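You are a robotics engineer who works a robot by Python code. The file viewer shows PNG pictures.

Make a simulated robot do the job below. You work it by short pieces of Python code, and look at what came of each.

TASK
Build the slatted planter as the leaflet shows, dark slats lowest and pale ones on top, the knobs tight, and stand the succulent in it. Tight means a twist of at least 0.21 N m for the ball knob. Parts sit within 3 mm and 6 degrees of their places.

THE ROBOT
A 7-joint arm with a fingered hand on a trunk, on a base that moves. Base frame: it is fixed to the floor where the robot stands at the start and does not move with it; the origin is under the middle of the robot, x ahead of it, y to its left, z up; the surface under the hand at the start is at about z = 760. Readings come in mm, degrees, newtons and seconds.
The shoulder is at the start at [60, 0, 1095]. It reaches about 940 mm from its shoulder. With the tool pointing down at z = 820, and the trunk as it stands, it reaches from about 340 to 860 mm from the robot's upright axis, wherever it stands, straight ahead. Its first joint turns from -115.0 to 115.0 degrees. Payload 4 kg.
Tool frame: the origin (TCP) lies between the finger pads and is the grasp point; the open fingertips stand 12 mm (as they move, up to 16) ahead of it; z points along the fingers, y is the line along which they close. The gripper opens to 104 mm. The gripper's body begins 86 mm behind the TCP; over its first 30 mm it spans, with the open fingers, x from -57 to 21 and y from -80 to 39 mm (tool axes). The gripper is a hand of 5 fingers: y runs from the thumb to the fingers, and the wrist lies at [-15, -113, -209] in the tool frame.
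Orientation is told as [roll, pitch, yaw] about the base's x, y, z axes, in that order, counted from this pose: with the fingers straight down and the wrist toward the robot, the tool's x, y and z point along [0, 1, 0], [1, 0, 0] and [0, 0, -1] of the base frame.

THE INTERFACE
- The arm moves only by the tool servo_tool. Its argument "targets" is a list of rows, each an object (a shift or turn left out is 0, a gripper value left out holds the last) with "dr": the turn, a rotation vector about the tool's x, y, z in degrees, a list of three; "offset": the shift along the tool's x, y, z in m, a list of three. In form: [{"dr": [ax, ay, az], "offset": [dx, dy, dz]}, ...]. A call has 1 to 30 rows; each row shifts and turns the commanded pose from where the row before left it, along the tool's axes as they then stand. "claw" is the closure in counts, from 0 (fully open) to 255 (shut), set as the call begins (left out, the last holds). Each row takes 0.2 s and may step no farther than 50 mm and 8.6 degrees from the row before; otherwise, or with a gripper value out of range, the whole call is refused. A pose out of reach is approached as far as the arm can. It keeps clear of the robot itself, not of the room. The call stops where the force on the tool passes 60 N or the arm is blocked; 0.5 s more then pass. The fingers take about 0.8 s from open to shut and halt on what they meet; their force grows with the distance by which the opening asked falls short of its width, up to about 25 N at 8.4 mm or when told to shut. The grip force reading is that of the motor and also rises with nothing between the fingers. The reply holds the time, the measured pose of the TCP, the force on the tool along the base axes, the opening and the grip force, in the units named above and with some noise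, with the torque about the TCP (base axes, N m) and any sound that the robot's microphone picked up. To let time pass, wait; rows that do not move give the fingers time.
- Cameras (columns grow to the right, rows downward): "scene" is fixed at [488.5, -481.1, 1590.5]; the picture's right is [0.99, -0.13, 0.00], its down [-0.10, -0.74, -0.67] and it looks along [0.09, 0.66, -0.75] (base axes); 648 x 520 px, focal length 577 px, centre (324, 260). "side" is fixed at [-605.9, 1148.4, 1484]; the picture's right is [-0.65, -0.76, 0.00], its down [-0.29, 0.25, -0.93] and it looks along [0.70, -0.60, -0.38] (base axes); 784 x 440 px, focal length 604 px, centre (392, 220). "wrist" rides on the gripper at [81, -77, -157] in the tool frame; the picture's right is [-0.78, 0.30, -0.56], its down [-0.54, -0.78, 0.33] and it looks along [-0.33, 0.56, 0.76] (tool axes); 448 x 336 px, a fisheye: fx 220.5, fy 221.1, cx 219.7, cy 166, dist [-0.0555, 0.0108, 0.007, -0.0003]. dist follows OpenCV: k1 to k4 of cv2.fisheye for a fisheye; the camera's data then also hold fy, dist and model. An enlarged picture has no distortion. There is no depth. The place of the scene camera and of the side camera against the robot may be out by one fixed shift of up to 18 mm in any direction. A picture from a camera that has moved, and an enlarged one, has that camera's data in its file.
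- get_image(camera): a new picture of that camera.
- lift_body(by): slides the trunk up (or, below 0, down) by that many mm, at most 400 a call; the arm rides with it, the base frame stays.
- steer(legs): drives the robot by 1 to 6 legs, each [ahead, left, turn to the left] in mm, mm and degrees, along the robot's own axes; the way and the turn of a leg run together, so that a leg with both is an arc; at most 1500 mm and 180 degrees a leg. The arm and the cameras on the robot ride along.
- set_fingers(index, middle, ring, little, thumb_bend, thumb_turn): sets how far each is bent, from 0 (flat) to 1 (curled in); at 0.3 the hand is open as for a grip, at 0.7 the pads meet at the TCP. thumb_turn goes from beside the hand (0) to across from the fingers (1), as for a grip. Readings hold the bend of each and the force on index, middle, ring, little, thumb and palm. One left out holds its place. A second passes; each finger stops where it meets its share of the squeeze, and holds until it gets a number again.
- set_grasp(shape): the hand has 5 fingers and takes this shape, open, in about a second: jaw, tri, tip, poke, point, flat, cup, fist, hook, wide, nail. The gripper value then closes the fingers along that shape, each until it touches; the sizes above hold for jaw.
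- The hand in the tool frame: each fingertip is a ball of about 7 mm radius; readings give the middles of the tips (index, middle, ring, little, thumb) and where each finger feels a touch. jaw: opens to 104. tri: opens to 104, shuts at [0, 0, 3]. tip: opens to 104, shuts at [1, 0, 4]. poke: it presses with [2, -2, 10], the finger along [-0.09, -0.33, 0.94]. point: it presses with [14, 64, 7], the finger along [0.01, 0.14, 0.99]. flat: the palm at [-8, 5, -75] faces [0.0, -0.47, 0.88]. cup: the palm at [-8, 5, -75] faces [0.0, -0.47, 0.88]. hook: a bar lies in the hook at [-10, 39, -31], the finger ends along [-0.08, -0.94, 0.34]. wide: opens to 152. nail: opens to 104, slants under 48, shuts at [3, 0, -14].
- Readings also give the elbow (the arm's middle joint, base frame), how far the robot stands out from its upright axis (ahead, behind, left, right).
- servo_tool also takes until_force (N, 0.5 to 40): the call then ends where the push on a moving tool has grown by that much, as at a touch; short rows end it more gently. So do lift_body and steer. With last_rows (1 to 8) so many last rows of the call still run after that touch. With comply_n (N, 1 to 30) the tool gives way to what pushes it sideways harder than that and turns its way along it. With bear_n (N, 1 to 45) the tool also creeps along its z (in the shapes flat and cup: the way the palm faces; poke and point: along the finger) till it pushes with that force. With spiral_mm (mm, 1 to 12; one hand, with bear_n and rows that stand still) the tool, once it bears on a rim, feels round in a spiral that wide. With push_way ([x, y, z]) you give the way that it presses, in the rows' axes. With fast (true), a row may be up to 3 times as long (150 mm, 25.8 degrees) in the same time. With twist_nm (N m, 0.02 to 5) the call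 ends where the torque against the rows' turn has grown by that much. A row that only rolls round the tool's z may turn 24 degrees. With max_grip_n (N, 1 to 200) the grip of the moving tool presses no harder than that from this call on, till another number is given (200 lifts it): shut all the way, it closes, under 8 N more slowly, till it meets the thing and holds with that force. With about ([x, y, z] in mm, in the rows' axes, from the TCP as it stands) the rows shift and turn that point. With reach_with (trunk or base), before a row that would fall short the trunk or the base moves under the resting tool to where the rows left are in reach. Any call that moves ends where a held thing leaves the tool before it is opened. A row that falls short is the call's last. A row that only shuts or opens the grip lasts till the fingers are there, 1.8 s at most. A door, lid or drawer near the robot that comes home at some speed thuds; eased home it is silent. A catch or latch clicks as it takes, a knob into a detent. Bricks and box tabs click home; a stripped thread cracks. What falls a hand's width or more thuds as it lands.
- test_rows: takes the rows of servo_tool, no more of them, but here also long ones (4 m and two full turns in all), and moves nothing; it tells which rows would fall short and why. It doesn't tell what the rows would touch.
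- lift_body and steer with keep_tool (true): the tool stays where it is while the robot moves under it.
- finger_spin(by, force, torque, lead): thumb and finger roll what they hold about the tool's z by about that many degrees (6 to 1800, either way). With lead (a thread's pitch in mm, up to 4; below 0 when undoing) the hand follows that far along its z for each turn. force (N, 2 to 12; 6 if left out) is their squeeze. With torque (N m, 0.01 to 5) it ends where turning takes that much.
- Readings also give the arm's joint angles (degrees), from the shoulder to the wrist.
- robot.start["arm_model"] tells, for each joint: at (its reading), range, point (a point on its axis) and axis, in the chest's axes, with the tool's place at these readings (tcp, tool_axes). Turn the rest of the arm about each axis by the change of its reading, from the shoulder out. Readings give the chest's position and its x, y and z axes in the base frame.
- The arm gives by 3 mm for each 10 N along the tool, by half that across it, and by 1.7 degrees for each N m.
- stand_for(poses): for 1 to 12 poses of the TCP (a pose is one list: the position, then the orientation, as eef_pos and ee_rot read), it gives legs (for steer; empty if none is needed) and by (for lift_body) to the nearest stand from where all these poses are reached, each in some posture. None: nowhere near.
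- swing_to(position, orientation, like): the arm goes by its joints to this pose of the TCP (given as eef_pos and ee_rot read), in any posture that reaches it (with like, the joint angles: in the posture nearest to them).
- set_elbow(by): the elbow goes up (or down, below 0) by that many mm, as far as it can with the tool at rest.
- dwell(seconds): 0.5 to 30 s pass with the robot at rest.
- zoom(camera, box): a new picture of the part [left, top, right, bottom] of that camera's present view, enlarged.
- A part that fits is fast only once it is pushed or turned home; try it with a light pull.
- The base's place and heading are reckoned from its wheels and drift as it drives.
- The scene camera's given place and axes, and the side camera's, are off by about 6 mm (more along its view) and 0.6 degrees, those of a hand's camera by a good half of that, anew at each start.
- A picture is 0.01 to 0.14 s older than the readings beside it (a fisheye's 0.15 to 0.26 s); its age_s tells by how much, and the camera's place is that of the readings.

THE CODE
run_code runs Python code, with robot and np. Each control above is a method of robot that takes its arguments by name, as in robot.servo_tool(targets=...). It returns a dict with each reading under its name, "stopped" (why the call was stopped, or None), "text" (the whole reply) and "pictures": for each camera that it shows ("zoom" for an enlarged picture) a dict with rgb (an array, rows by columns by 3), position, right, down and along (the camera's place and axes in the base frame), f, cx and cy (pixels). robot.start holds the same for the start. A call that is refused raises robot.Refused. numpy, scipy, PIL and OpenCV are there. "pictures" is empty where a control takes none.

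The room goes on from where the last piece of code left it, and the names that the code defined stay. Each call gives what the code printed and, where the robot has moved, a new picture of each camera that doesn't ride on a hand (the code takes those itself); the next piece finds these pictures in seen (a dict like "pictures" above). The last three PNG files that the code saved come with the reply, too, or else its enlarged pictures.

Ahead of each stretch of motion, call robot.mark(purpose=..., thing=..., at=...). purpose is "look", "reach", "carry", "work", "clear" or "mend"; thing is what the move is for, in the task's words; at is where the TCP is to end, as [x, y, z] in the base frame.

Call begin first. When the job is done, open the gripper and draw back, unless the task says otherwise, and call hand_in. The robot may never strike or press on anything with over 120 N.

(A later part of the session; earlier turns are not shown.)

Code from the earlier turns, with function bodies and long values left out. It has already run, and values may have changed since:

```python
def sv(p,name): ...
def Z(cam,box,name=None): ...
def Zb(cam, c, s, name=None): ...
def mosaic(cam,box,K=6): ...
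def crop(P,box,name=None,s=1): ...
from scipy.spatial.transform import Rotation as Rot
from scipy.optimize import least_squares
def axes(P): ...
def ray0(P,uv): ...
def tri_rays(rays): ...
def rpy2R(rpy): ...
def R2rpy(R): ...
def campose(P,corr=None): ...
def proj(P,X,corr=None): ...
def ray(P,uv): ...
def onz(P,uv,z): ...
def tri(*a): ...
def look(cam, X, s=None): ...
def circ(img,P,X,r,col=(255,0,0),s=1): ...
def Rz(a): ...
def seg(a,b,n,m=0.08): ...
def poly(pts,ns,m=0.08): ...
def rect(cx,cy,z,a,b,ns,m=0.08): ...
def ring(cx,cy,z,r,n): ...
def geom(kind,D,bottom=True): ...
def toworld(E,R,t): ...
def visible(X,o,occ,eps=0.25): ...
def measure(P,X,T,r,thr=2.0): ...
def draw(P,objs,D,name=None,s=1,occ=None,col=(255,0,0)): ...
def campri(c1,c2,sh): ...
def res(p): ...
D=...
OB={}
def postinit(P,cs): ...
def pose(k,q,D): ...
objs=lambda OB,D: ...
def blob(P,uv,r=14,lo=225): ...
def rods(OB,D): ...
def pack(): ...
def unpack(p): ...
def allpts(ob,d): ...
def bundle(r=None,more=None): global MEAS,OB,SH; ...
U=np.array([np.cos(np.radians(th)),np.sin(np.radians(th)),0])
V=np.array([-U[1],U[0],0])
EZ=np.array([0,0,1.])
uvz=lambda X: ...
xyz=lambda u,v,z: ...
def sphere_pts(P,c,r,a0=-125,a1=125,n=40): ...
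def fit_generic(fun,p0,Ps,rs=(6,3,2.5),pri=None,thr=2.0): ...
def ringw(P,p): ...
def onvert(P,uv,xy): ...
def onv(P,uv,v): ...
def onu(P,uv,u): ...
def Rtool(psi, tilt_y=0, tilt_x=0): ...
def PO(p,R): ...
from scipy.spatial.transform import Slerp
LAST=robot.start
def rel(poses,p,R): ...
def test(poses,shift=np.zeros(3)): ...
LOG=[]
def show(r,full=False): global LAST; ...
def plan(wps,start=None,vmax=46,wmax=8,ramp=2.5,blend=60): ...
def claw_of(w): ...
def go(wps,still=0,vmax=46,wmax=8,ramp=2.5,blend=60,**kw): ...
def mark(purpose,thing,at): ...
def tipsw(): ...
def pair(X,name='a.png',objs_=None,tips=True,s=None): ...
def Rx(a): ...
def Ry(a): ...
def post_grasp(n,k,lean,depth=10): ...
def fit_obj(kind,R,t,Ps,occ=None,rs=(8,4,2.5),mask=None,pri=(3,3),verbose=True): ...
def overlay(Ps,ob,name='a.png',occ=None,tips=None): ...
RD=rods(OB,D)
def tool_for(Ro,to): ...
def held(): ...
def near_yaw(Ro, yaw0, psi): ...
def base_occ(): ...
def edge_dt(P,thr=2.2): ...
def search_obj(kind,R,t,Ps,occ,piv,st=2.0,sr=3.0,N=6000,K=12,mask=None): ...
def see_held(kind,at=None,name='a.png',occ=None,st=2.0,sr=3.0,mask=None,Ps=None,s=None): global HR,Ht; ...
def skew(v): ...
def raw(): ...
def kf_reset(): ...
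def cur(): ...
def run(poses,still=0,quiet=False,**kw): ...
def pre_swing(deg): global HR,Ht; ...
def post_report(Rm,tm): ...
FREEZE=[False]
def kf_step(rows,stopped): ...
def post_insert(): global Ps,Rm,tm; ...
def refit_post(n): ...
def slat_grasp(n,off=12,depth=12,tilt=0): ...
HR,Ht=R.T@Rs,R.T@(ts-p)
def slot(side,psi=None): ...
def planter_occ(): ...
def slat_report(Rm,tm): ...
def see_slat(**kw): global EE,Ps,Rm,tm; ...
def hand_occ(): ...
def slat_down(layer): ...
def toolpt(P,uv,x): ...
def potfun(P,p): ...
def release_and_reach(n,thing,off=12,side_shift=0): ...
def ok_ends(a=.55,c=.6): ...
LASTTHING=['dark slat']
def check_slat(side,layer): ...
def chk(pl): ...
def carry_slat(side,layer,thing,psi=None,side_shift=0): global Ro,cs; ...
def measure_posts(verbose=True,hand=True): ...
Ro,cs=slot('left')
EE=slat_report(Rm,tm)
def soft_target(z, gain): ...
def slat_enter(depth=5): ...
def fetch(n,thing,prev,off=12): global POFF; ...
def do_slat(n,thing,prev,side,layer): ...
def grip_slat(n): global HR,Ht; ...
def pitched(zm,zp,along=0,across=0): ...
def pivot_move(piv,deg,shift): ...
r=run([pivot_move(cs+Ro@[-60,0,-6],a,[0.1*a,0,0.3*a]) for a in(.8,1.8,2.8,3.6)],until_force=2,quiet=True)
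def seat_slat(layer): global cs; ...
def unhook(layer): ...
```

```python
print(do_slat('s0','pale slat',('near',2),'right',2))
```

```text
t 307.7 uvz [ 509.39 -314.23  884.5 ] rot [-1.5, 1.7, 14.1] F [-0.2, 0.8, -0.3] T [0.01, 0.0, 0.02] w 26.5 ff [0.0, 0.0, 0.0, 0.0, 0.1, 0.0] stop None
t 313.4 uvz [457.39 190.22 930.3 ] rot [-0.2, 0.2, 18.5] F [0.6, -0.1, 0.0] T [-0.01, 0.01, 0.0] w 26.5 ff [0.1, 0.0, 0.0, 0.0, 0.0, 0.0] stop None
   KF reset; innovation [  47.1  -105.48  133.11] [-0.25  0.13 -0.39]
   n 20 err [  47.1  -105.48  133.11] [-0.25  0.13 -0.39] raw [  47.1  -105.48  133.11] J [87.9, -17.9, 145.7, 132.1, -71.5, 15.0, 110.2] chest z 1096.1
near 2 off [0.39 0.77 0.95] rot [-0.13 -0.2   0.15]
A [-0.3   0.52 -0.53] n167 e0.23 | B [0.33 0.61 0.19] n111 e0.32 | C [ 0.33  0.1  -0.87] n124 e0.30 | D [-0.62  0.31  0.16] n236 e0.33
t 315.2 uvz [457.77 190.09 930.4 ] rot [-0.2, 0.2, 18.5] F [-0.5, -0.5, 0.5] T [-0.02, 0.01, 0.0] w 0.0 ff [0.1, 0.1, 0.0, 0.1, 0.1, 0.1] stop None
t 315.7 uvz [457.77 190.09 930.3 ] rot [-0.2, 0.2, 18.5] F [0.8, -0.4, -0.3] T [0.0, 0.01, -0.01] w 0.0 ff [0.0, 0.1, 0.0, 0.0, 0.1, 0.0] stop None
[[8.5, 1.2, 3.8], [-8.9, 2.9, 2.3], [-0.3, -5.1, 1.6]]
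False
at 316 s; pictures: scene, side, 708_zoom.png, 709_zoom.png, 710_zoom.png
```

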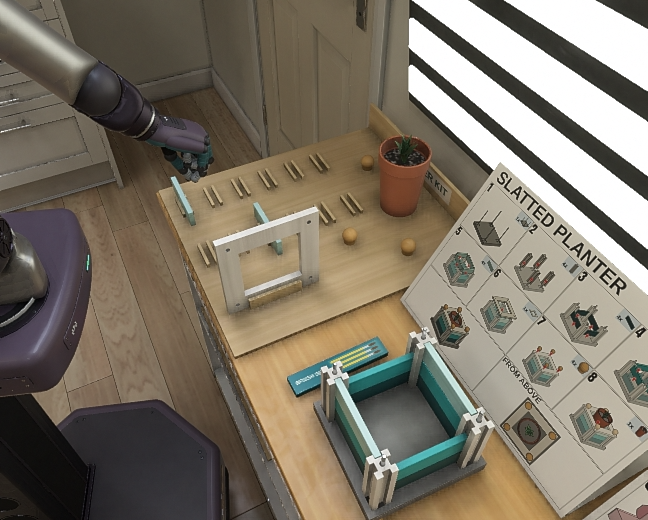

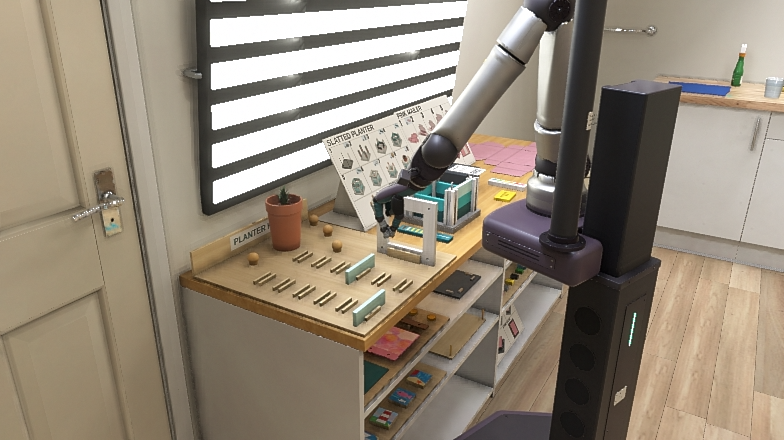

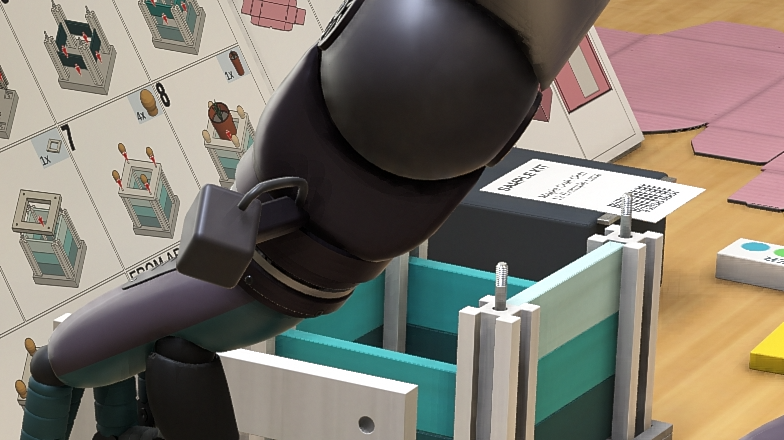

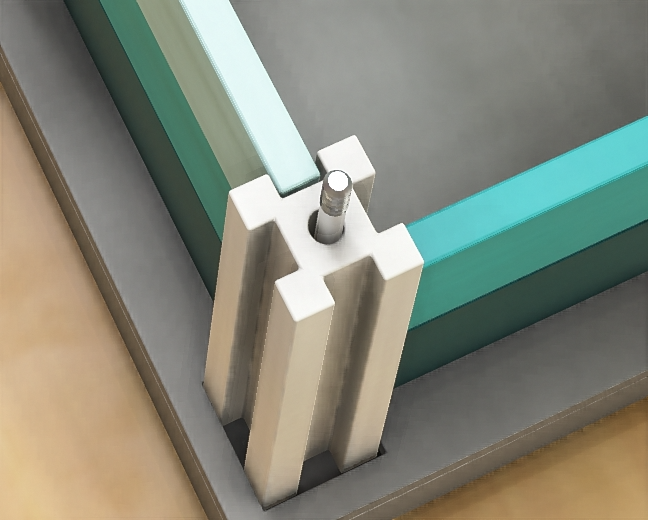

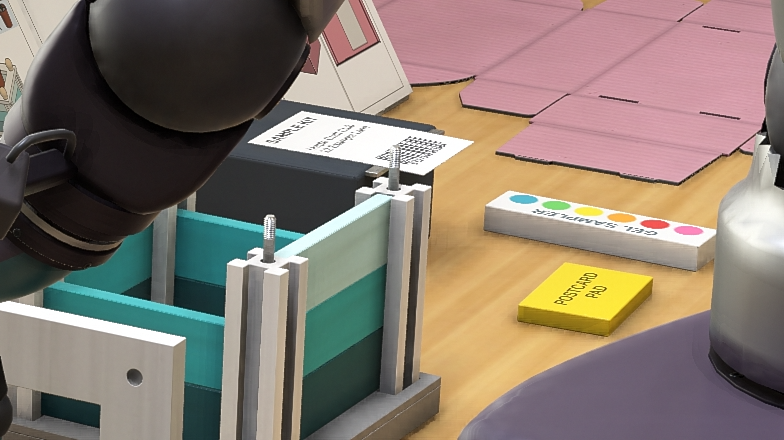

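```python
print([l for l in LOG[-3]['text'].split('\n') if 'short' in l or 'limit' in l or 'reach' in l]); print({k:v for k,v in LOG[-3].items() if k not in('text','fingertips','bend','chest axes')})
AM=robot.start['arm_model']; AP=np.array(AM['point']);AA=np.array(AM['axis']);AA/=np.linalg.norm(AA,axis=1)[:,None];AQ=np.array(AM['at']);RG=np.array(AM['range'])
def chest(): return np.array(LAST['chest position']),np.array(LAST['chest axes']).T
def fk(q,ch=None):
    c,C=ch or chest(); R=np.eye(3); t=np.zeros(3); pts=[]
    for i in range(7):
        pts.append(c+C@(R@AP[i]+t)); Ri=Rot.from_rotvec(AA[i]*np.radians(q[i]-AQ[i])).as_matrix(); t=t+R@(AP[i]-Ri@AP[i]); R=R@Ri
    return c+C@(R@np.array(AM['tcp'])+t),C@R@np.array(AM['tool_axes']).T,np.array(pts)
def ik(p,R,q0,w=.02):
    def res(q):
        a,B,_=fk(q); return np.r_[a-p,3*Rot.from_matrix(B@R.T).as_rotvec(degrees=True),w*(q-q0)]
    s=least_squares(res,np.clip(q0,RG[:,0]+1,RG[:,1]-1),bounds=(RG[:,0],RG[:,1])); return s.x,np.linalg.norm(s.fun[:6])
q_now=np.array(LAST['joint angles']); print(fk(q_now)[0],LAST['eef_pos'],fk(q_now)[2][3],LAST['elbow'])
g,Rg=slat_grasp('s0'); 
for z in(930,1000):
  for q0 in([-85,35,-30,115,-60,15,110],[-60,35,0,115,-90,20,120],[-30,35,30,115,-110,40,140],[-100,35,-40,115,-10,10,70]):
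    qt,e=ik(np.r_[g[:2],z],Rg,np.array(q0,float))
    tr=np.array([uvz(fk(q_now+(qt-q_now)*s)[0]) for s in np.linspace(0,1,9)])
    print(z,qt.round(0),round(e,1),'\n   ',tr.round(0).tolist())
```

```text
['out of reach, approached as far as the arm can: row 15 (row 15: joint 2, 3 at its end (1 is at the shoulder); short by 39.0 mm and 0.0 degrees)']
{'stopped': None, 'time_s': 313.4, 'eef_pos': [371.4, 327.8, 930.3], 'ee_rot': [-0.2, 0.2, 18.5], 'wrist_force': [0.6, -0.1, 0.0], 'ft_torque': [-0.01, 0.01, 0.0], 'width': 26.5, 'grasp_force': 0.0, 'shape': 'tri', 'finger forces': [0.1, 0.0, 0.0, 0.0, 0.0, 0.0], 'joint angles': [87.9, -17.9, 145.7, 132.1, -71.5, 15.0, 110.2], 'elbow': [123.2, 140.8, 1427.2], 'out of reach, approached as far as the arm can': 'row 15 (row 15: joint 2, 3 at its end (1 is at the shoulder); short by 39.0 mm and 0.0 degrees)', "joints allow a turn about the tool's z of": [0.0, -10.0], 'trunk travel left (down, up)': [-676.0, 314.0], 'robot x, y, heading': [70.9, 35.2, -0.0], 'stands out': [361.0, 276.0, 331.0, 276.0], 'chest position': [70.4, 34.3, 1096.1]}
[370.39 325.84 930.63] [371.8, 327.8, 930.3] [ 125.72  139.26 1429.23] [123.2, 140.8, 1427.2]
930 [-93.  26. -21. 117. -54.  27. 103.] 0.0 
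    [[456.0, 189.0, 931.0], [471.0, 221.0, 993.0], [474.0, 247.0, 1042.0], [473.0, 266.0, 1064.0], [469.0, 281.0, 1056.0], [462.0, 294.0, 1024.0], [453.0, 302.0, 980.0], [446.0, 303.0, 943.0], [447.0, 305.0, 930.0]]
930 [-67.  25.  10. 117. -69.  37. 114.] 0.0 
    [[456.0, 189.0, 931.0], [471.0, 219.0, 990.0], [476.0, 243.0, 1038.0], [476.0, 262.0, 1066.0], [475.0, 276.0, 1069.0], [471.0, 289.0, 1048.0], [464.0, 300.0, 1011.0], [454.0, 305.0, 967.0], [447.0, 305.0, 930.0]]
930 [-38.  32.  44. 117. -82.  52. 119.] 0.0 
    [[456.0, 189.0, 931.0], [471.0, 217.0, 989.0], [477.0, 240.0, 1039.0], [478.0, 256.0, 1070.0], [479.0, 268.0, 1080.0], [479.0, 280.0, 1066.0], [474.0, 292.0, 1032.0], [463.0, 302.0, 983.0], [447.0, 305.0, 930.0]]
930 [-112.   32.  -44.  117.  -27.   20.   82.] 0.0 
    [[456.0, 189.0, 931.0], [470.0, 222.0, 998.0], [471.0, 249.0, 1044.0], [467.0, 268.0, 1056.0], [460.0, 284.0, 1033.0], [448.0, 294.0, 986.0], [437.0, 295.0, 937.0], [437.0, 293.0, 911.0], [447.0, 305.0, 930.0]]
1000 [-91.  16. -18. 114. -45.  37.  89.] 0.0 
    [[456.0, 189.0, 931.0], [473.0, 216.0, 990.0], [478.0, 239.0, 1041.0], [477.0, 256.0, 1071.0], [475.0, 269.0, 1078.0], [470.0, 280.0, 1064.0], [463.0, 290.0, 1037.0], [454.0, 298.0, 1012.0], [447.0, 305.0, 1000.0]]
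1000 [-63.  16.  14. 114. -56.  43.  97.] 0.0 
    [[456.0, 189.0, 931.0], [472.0, 215.0, 986.0], [478.0, 238.0, 1034.0], [478.0, 255.0, 1067.0], [476.0, 269.0, 1081.0], [472.0, 280.0, 1076.0], [466.0, 291.0, 1055.0], [457.0, 299.0, 1027.0], [447.0, 305.0, 1000.0]]
1000 [-30.  24.  53. 114. -70.  54. 105.] 0.0 
    [[456.0, 189.0, 931.0], [471.0, 216.0, 985.0], [476.0, 238.0, 1032.0], [477.0, 255.0, 1067.0], [476.0, 267.0, 1086.0], [473.0, 278.0, 1086.0], [469.0, 288.0, 1069.0], [460.0, 298.0, 1038.0], [447.0, 305.0, 1000.0]]
1000 [-112.   20.  -43.  114.  -31.   32.   79.] 0.0 
    [[456.0, 189.0, 931.0], [474.0, 216.0, 995.0], [478.0, 239.0, 1046.0], [476.0, 255.0, 1070.0], [473.0, 268.0, 1065.0], [466.0, 279.0, 1038.0], [457.0, 287.0, 1007.0], [451.0, 293.0, 989.0], [447.0, 305.0, 1000.0]]
at 316 s; pictures: none, as the robot has not moved
```

```python
_run=run
def run(poses,still=0,quiet=False,**kw):
    r=_run(poses,still,quiet,**kw)
    if 'out of reach' in r['text']: print(r['text'].split('out of reach')[1][:200]); raise RuntimeError('fell short')
    return r
qt,e=ik(np.r_[g[:2],885],Rg,np.array([-67,28,10,117,-72,35,118.])); print(qt,[uvz(fk(q_now+(qt-q_now)*s)[0]).round(0).tolist() for s in np.linspace(0,1,7)])
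mark('mend','pale slat',np.r_[g[:2],885])
show(robot.swing_to(position=[float(g[0]),float(g[1]),885.],orientation=[float(x) for x in R2rpy(Rg)],like=[float(x) for x in qt])); kf_reset(); print(LAST['joint angles'])
mark('reach','pale slat',g)
go([(g+[0,0,30],Rg)],claw=claw_of(28),vmax=16)
Ps=pair(g+[0,0,25],objs_=objs({'s0':OB['s0']},D))
```

```text
[-68.85  31.82   7.6  117.55 -79.29  34.4  125.4 ] [[456.0, 189.0, 931.0], [474.0, 231.0, 1012.0], [477.0, 261.0, 1063.0], [477.0, 282.0, 1064.0], [471.0, 301.0, 1017.0], [456.0, 310.0, 945.0], [447.0, 305.0, 885.0]]
t 321.7 uvz [446.72 306.3  884.7 ] rot [0.1, 0.1, 18.6] F [0.3, 0.6, 0.0] T [0.03, -0.01, -0.03] w 0.0 ff [0.0, 0.0, 0.0, 0.0, 0.0, 0.1] stop None
[-69.1, 31.2, 7.3, 118.1, -78.8, 34.2, 125.4]
t 323.5 uvz [449.23 304.06 826.2 ] rot [-0.2, -0.1, 19.1] F [-0.6, -0.3, -1.0] T [0.0, 0.01, 0.03] w 26.4 ff [0.0, 0.0, 0.0, 0.0, 0.0, 0.1] stop None
   n 7 err [ 1.22 -0.28 -0.5 ] [-0.08 -0.09  0.11] raw [ 2.32 -0.47 -0.99] J [-71.8, 40.7, 3.9, 117.2, -92.6, 32.4, 141.2] chest z 1095.3
at 323 s; pictures: scene, side, a.png
```

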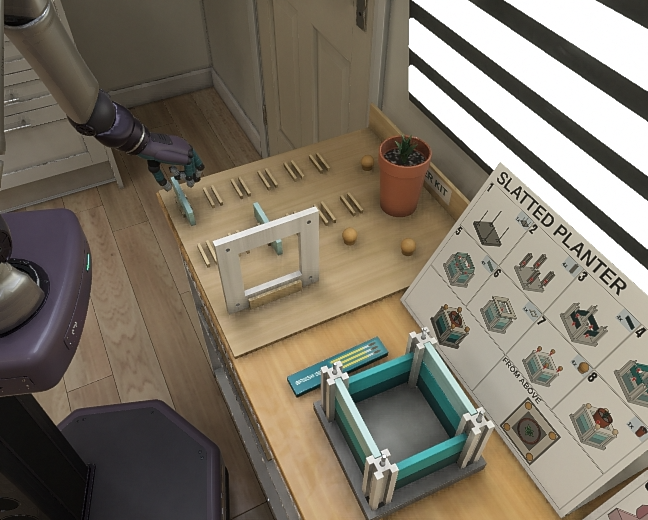

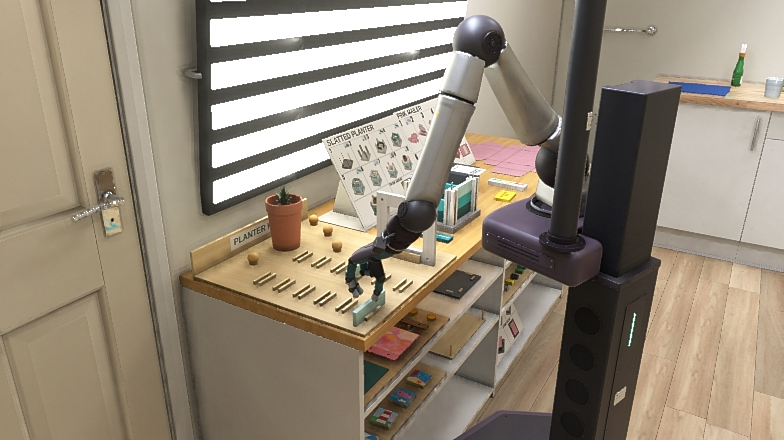

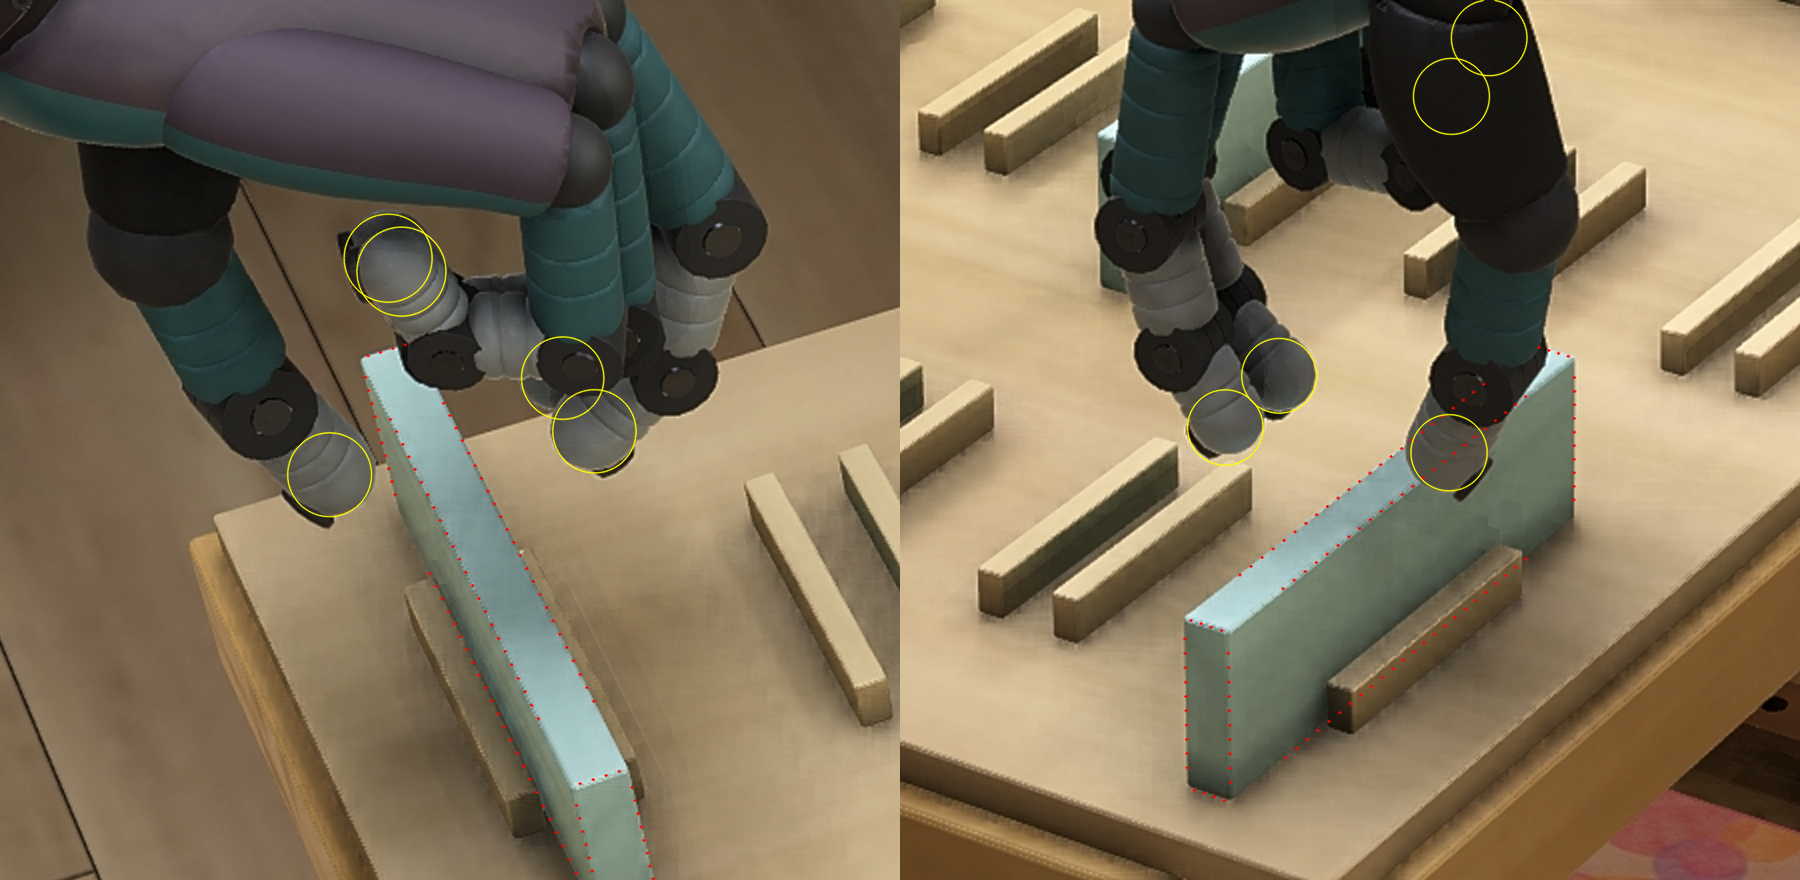

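```python
def carry_slat(side,layer,thing,psi=None,umin=565):
    global Ro,cs
    Ro,cs=slot(side,psi); h,Rh=tool_for(Ro,cs+[0,0,D['sH']+8.5]); p,R=cur(); pu,hu=uvz(p),uvz(h)
    mark('carry',thing,tool_for(Ro,np.r_[cs[:2],784+35.7*(layer+1)])[0])
    def on(v): return max(umin,pu[0]+(hu[0]-pu[0])*(v-pu[1])/(hu[1]-pu[1]))
    sl=Slerp([0,1],Rot.from_matrix([R,Rh])); zc=1000
    wp=[(p+xyz(0,0,70),R,35),(xyz(on(110),min(110,pu[1]-15),zc),sl(.3).as_matrix(),45),(xyz(on(-110),-110,zc),sl(.72).as_matrix(),70),(h+[0,0,52],Rh,24),(h,Rh)]
    pl=plan(wp); assert chk(pl)
    E=geom('slat',D)[0][:,:3]; mf=mr=1e9; prev=cur()
    for q,Q in pl:
        for s in(.33,.66,1):
            qq=prev[0]+(q-prev[0])*s; X=((E@HR.T+Ht)@(Q if s>.5 else prev[1]).T+qq)@np.array([U,V,EZ]).T
            mf=min(mf,np.linalg.norm(np.maximum(0,np.maximum([434,-7,770]-X,X-[610,6,946])),axis=1).min())
            for r_ in RD: u=uvz(r_); mr=min(mr,(np.hypot(np.hypot(X[:,0]-u[0],X[:,1]-u[1]),np.maximum(0,X[:,2]-u[2]))-3).min())
        prev=(q,Q)
    print('room: frame',round(mf,1),'rods',round(mr,1)); assert mf>15 and mr>4.5
    run(pl,still=1); FREEZE[0]=True; see_slat()
go([(g,Rg)],vmax=16)
if grip_slat('s0'):
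    carry_slat('right',2,'pale slat')
    if np.abs(EE[:,:2]).max()<9 and EE[:,2].min()>1: print(seat_slat(2))
```

```text
t 324.8 uvz [447.67 305.97 797.2 ] rot [-0.3, -0.1, 19.1] F [-0.1, -0.8, -0.2] T [-0.01, -0.01, 0.0] w 26.4 ff [0.0, 0.1, 0.1, 0.0, 0.0, 0.0] stop None
   n 5 err [0.12 0.23 0.  ] [-0.08 -0.06  0.07] raw [0.22 0.83 0.01] J [-72.6, 45.8, 3.5, 116.0, -98.3, 32.8, 148.2] chest z 1095.3
t 326.4 uvz [447.92 305.78 797.  ] rot [-0.3, -0.2, 19.1] F [0.4, -1.0, 1.2] T [0.01, -0.04, 0.03] w 5.3 ff [4.8, 3.7, 0.0, 0.0, 7.6, 0.1] stop None
[[9.3, 8.1, 3.9], [-8.9, 8.4, 4.4], [0.3, -12.2, 2.8]]
room: frame 26.6 rods 6.8
t 332.0 uvz [ 585.68 -399.98  928.8 ] rot [0.1, 0.1, -73.5] F [0.6, -0.7, 1.1] T [0.0, -0.02, 0.0] w 4.7 ff [3.9, 3.4, 0.0, 0.0, 7.3, 0.0] stop None
   n 22 err [-1.23 -1.14  0.89] [ 0.05 -0.05  0.05] raw [-1.71 -1.65  1.27] J [0.4, 44.6, -19.0, 83.9, -31.1, 38.2, 83.7] chest z 1095.8
fit slat n [39, 10, 98] inl 131 med 0.31 dt [-0.1   0.16  0.04] dR [-0.3  -0.03  0.2 ] sd [0.09 0.11 0.08 0.13 0.12 0.17]
cost 0.2 moved in hand: t [-0.54 -3.45 -0.38] r [-3.18  0.64 -0.35]
ends(-x,+x) along/across/up [-1.6   0.31  9.1 ] [-1.62  1.17 10.54] roll,pitch,yaw [-3.14 -0.7   0.39]
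t 333.4 uvz [ 589.79 -400.96  920.  ] rot [-0.9, 3.2, -73.9] F [-0.1, -1.3, -0.4] T [0.03, -0.02, 0.02] w 4.7 ff [3.8, 3.5, 0.1, 0.1, 7.3, 0.0] stop None
fit slat n [40, 10, 97] inl 132 med 0.32 dt [-0.01  0.1  -0.16] dR [-0.17  0.08  0.05] sd [0.08 0.11 0.08 0.13 0.12 0.15]
cost 0.18 moved in hand: t [ 0.97 -0.89  1.85] r [-0.1  -0.34 -0.03]
ends(-x,+x) along/across/up [0.51 0.98 1.15] [0.51 1.08 0.45] roll,pitch,yaw [-0.1   0.33  0.05]
t 334.3 uvz [ 589.34 -401.02  915.7 ] rot [-0.5, 3.6, -73.8] F [-0.4, -0.1, -0.7] T [-0.02, -0.05, -0.01] w 4.7 ff [3.9, 3.5, 0.1, 0.1, 7.4, 0.1] stop None
fit slat n [40, 12, 94] inl 137 med 0.3 dt [-0.02 -0.03 -0.  ] dR [ 0.12 -0.01  0.03] sd [0.1  0.11 0.07 0.12 0.14 0.16]
cost 0.19 moved in hand: t [ 0.53 -0.3  -0.14] r [ 0.1  -0.02 -0.12]
ends(-x,+x) along/across/up [ 0.68  0.54 -3.04] [ 0.68  0.79 -3.05] roll,pitch,yaw [0.11 0.01 0.12]
t 335.5 uvz [ 587.53 -401.99  885.  ] rot [-0.5, 3.4, -73.9] F [-0.9, -0.3, -0.4] T [-0.01, 0.01, 0.02] w 4.7 ff [3.9, 3.4, 0.0, 0.0, 7.3, 0.0] stop None
   n 4 err [0. 0. 0.] [ 0.  0. -0.] raw [ 0.49  1.48 -2.15] J [3.1, 49.5, -17.0, 81.8, -28.3, 36.6, 82.1] chest z 1095.8
t 336.8 uvz [ 589.04 -403.14  882.6 ] rot [-0.5, 3.4, -73.9] F [0.3, -0.6, 0.8] T [-0.03, 0.01, -0.03] w 4.0 ff [4.0, 3.4, 0.0, 0.1, 7.4, 0.0] stop stopped in row 4: the force on the tool changed by as much as was asked; the commanded pose now lies on the row's line, as far along as the tool got
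   n 5 err [1.24 0.49 5.93] [0.08 0.12 0.14] raw [2.29 0.88 5.95] J [3.1, 50.1, -17.1, 81.5, -28.1, 36.4, 82.2] chest z 1095.7
bottom by reckoning -0.5456621039352285
True
at 337 s; pictures: scene, side, a.png
```

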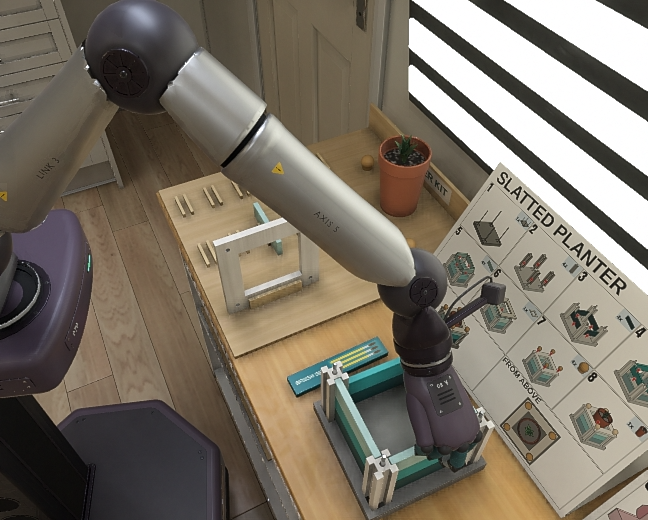

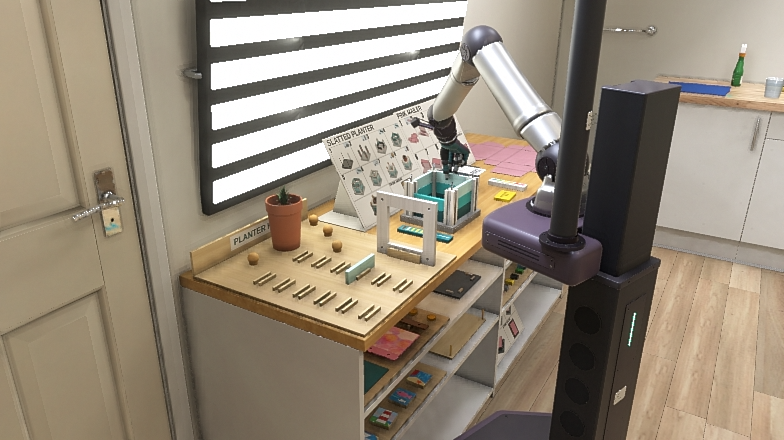

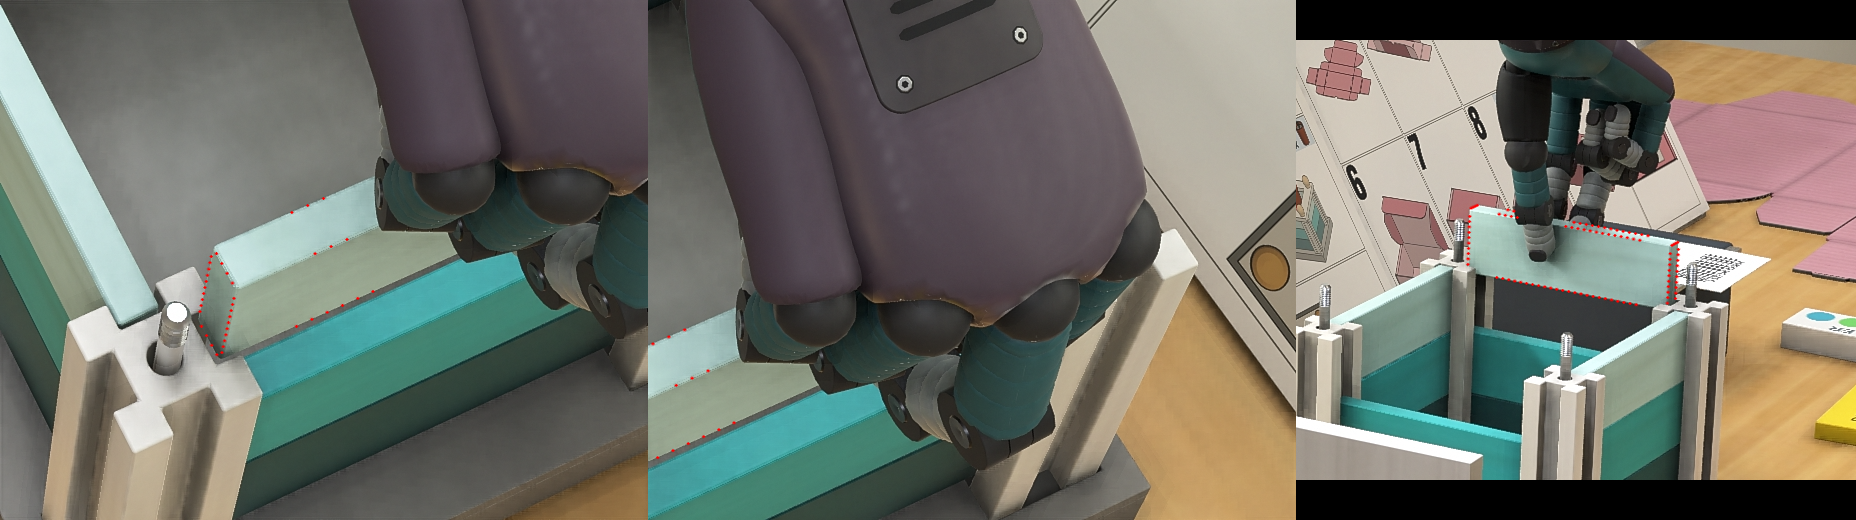

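```python
print(do_slat('t2','pale slat',('right',2),'left',2))
```

```text
t 338.2 uvz [ 589.1  -403.26  882.5 ] rot [-0.5, 3.4, -73.9] F [0.2, -0.5, -0.2] T [0.01, 0.0, 0.0] w 26.9 ff [0.1, 0.1, 0.1, 0.1, 0.0, 0.0] stop None
t 342.8 uvz [571.92 157.99 795.  ] rot [-0.3, 0.2, 18.8] F [-0.3, -0.1, -0.7] T [-0.01, 0.0, 0.02] w 26.9 ff [0.1, 0.0, 0.0, 0.0, 0.1, 0.0] stop None
   n 20 err [-0.03  1.69 -1.77] [-0.19  0.04 -0.03] raw [-0.2   2.79 -2.19] J [-37.7, 46.3, 7.6, 116.3, -131.5, 25.6, 150.9] chest z 1095.7
right 2 off [ 0.26 -0.37  0.7 ] rot [-0.02 -0.46  0.01]
A [-0.22  0.37 -0.7 ] n239 e0.32 | B [0.33 0.61 0.18] n111 e0.34 | C [ 0.32  0.09 -0.86] n200 e0.28 | D [-0.61  0.3   0.16] n232 e0.33
t 344.4 uvz [571.86 158.43 794.9 ] rot [-0.2, 0.2, 18.8] F [0.5, 0.4, 0.0] T [-0.02, -0.01, 0.02] w 4.3 ff [4.8, 3.5, 0.1, 0.1, 8.2, 0.0] stop None
[[9.7, 8.4, 3.7], [-9.3, 8.3, 4.3], [1.0, -12.2, 2.9]]
room: frame 28.2 rods 6.7
t 348.4 uvz [ 594.4 -262.1  928.7] rot [0.1, 0.2, -73.3] F [-0.9, -0.3, -0.6] T [0.02, -0.02, -0.01] w 4.7 ff [4.6, 3.4, 0.1, 0.0, 7.9, 0.0] stop None
   n 17 err [ 0.   -1.67  1.73] [ 0.08 -0.03  0.03] raw [ 0.05 -2.85  2.92] J [-16.3, 38.4, -19.5, 95.9, -35.8, 42.7, 100.8] chest z 1095.0
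fit slat n [43, 15, 90] inl 137 med 0.23 dt [-0.01  0.06  0.01] dR [ 0.05 -0.12  0.02] sd [0.07 0.1  0.07 0.15 0.11 0.15]
cost 0.19 moved in hand: t [-3.94 -1.08 -0.35] r [ 0.11  0.95 -1.75]
ends(-x,+x) along/across/up [-3.76 -2.29  9.52] [-3.84  1.43 11.63] roll,pitch,yaw [ 0.17 -1.01  1.78]
t 349.6 uvz [ 599.37 -260.84  917.9 ] rot [-0.9, 0.0, -75.3] F [-0.8, 0.6, 0.1] T [0.03, -0.02, -0.04] w 4.7 ff [4.5, 3.3, 0.0, 0.0, 7.8, 0.0] stop None
fit slat n [43, 15, 94] inl 122 med 0.33 dt [-0.01  0.13 -0.07] dR [-0.08 -0.15  0.01] sd [0.08 0.12 0.08 0.17 0.13 0.16]
cost 0.2 moved in hand: t [ 2.17 -0.81  1.36] r [-0.4   0.27  0.34]
ends(-x,+x) along/across/up [1.76 0.77 0.93] [1.76 0.07 1.48] roll,pitch,yaw [-0.41 -0.26 -0.33]
t 350.7 uvz [ 598.47 -262.23  919.5 ] rot [-1.2, 0.5, -74.8] F [-0.1, 0.1, -1.3] T [-0.02, 0.0, -0.02] w 4.7 ff [4.5, 3.4, 0.0, 0.0, 7.8, 0.1] stop None
fit slat n [43, 15, 95] inl 131 med 0.27 dt [-0.13  0.04  0.12] dR [-0.03 -0.03  0.22] sd [0.08 0.1  0.07 0.14 0.13 0.15]
cost 0.17 moved in hand: t [0.01 0.88 0.11] r [ 0.2  -0.16 -0.07]
ends(-x,+x) along/across/up [ 0.42 -0.7   2.65] [ 0.42 -0.56  2.33] roll,pitch,yaw [0.21 0.15 0.07]
t 352.2 uvz [ 597.45 -260.29  913.  ] rot [-1.2, 0.2, -74.8] F [-0.9, -0.5, 0.8] T [0.02, -0.02, -0.01] w 5.7 ff [4.8, 3.4, 0.0, 0.0, 7.5, 0.0] stop None
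fit slat n [42, 16, 90] inl 148 med 0.18 dt [-0.14  0.04 -0.  ] dR [ 0.06 -0.25  0.06] sd [0.07 0.09 0.07 0.12 0.12 0.14]
cost 0.19 moved in hand: t [-1.28 -0.24  0.89] r [ 1.23  2.98 -0.71]
ends(-x,+x) along/across/up [ 0.79  0.14 -7.17] [ 0.61  1.5  -0.85] roll,pitch,yaw [ 1.17 -3.01  0.68]
NOT IN
False
at 352 s; pictures: scene, side, a.png
```

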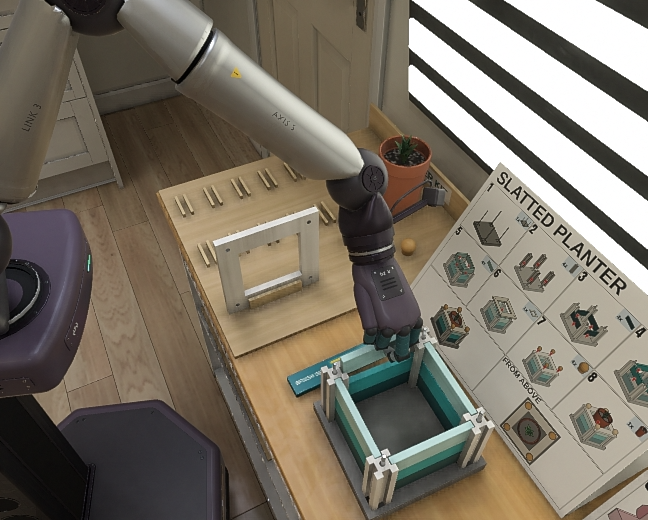

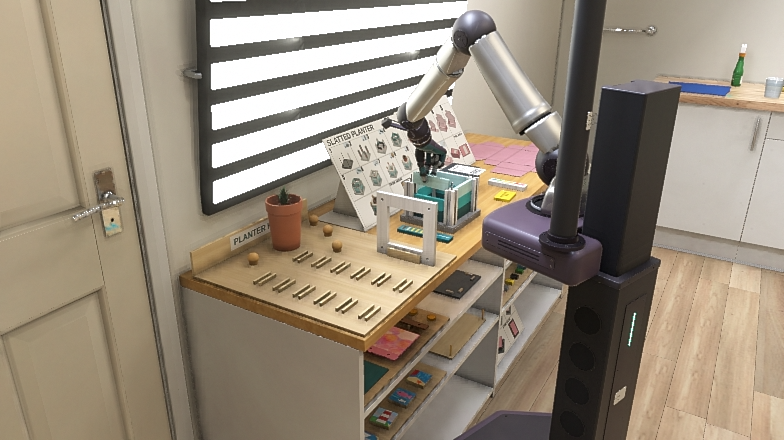

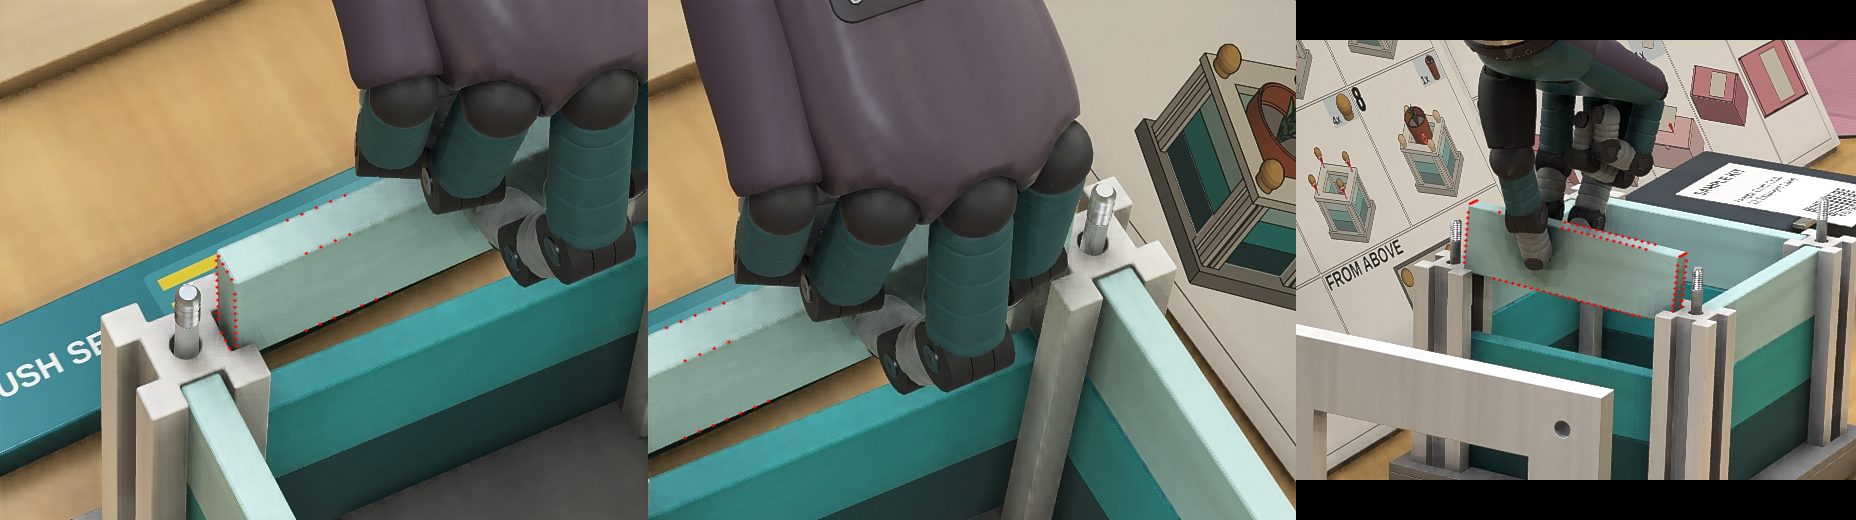

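```python
print(unhook(2))
```

```text
t 353.0 uvz [ 596.59 -260.95  915.3 ] rot [-1.2, 0.3, -74.8] F [-0.3, -0.9, -0.3] T [-0.01, -0.02, -0.01] w 6.6 ff [4.3, 3.2, 0.1, 0.0, 7.5, 0.1] stop None
fit slat n [38, 15, 90] inl 135 med 0.28 dt [-0.08  0.11 -0.02] dR [-0.06 -0.08 -0.01] sd [0.09 0.09 0.08 0.12 0.14 0.14]
cost 0.16 moved in hand: t [ 0.66 -0.36 -1.05] r [ 1.84 -2.09  0.04]
ends(-x,+x) along/across/up [-1.37  0.45 -3.02] [-1.4   1.51 -0.93] roll,pitch,yaw [ 3.07 -0.98  0.53]
False
at 353 s; pictures: scene, side, a.png
```

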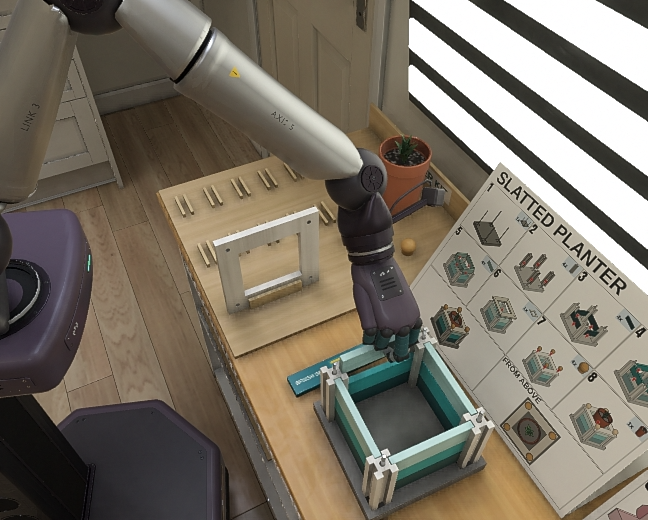

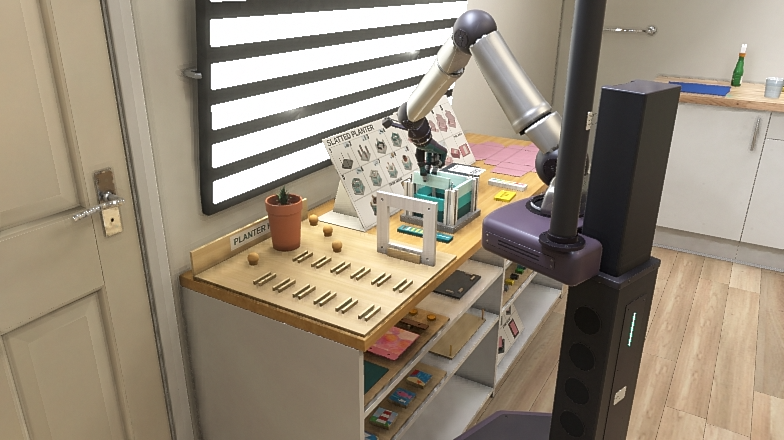

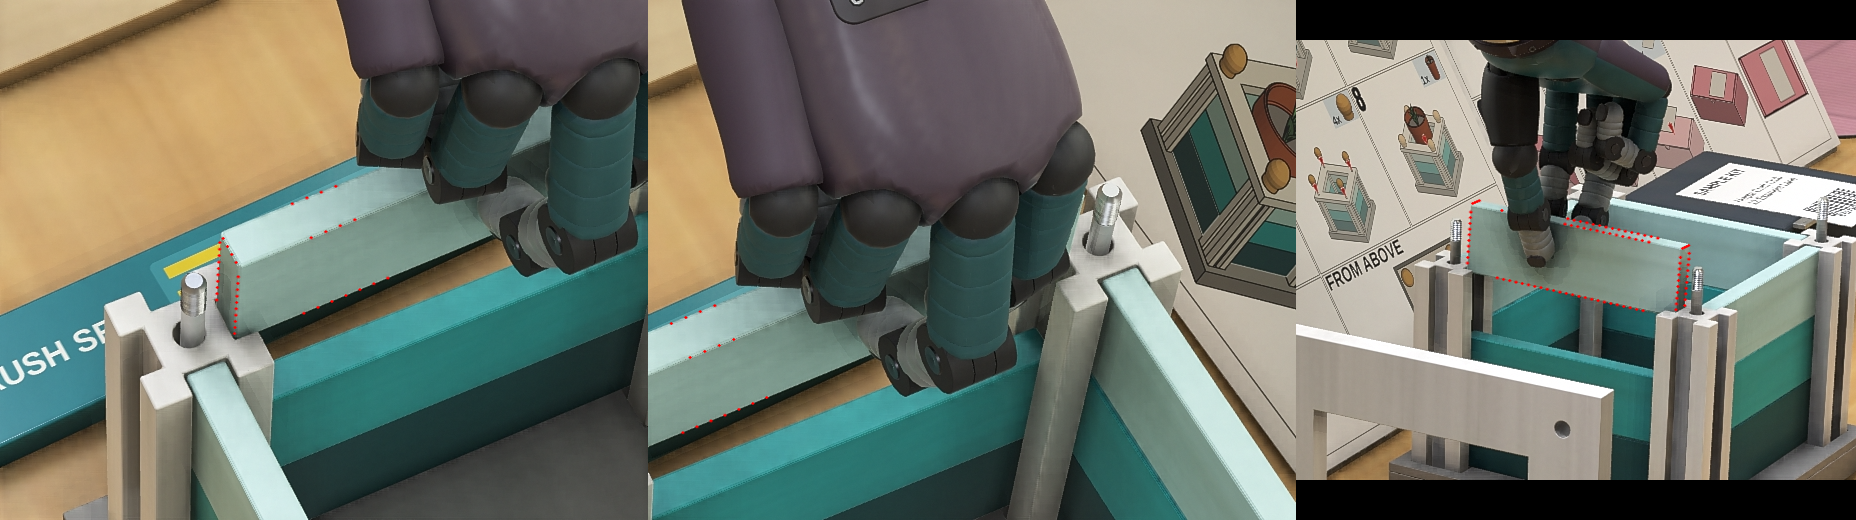

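```python
import inspect
print(Ro,cs); see_slat(st=1,sr=3)
mark('mend',LASTTHING[0],cur()[0])
go([pivot_move(cs+Ro@[-60,0,-3],-2.0,[0.4,-0.4,0.3])],vmax=4,wmax=1.4); see_slat(st=1,sr=3)
```

```text
[[ 0.96 -0.29  0.  ]
 [ 0.29  0.96  0.  ]
 [ 0.    0.    1.  ]] [634.08 -56.01 892.25]
fit slat n [38, 15, 90] inl 133 med 0.27 dt [-0.04 -0.07  0.14] dR [ 0.15 -0.23 -0.08] sd [0.08 0.1  0.08 0.12 0.15 0.14]
cost 0.16 moved in hand: t [-0.   -0.01 -0.01] r [-0.02 -0.   -0.01]
ends(-x,+x) along/across/up [-1.38  0.45 -3.01] [-1.4   1.52 -0.93] roll,pitch,yaw [ 3.05 -0.98  0.54]
t 354.2 uvz [ 596.48 -261.86  917.2 ] rot [0.7, 0.0, -74.8] F [0.3, -0.8, 0.0] T [0.0, 0.03, 0.02] w 6.6 ff [4.1, 3.3, 0.0, 0.0, 7.5, 0.1] stop None
   n 4 err [0. 0. 0.] [ 0. -0. -0.] raw [ 1.41  1.35 -1.56] J [-16.1, 39.8, -19.1, 95.5, -36.4, 42.3, 103.7] chest z 1094.8
fit slat n [42, 14, 91] inl 133 med 0.21 dt [-0.03  0.08 -0.01] dR [0.01 0.08 0.21] sd [0.08 0.09 0.07 0.12 0.12 0.14]
cost 0.15 moved in hand: t [ 0.82  0.56 -0.16] r [-0.11 -0.62  0.33]
ends(-x,+x) along/across/up [-0.58 -0.26 -1.96] [-0.68  0.14  3.02] roll,pitch,yaw [ 2.95 -2.37  0.25]
at 354 s; pictures: scene, side, a.png
```

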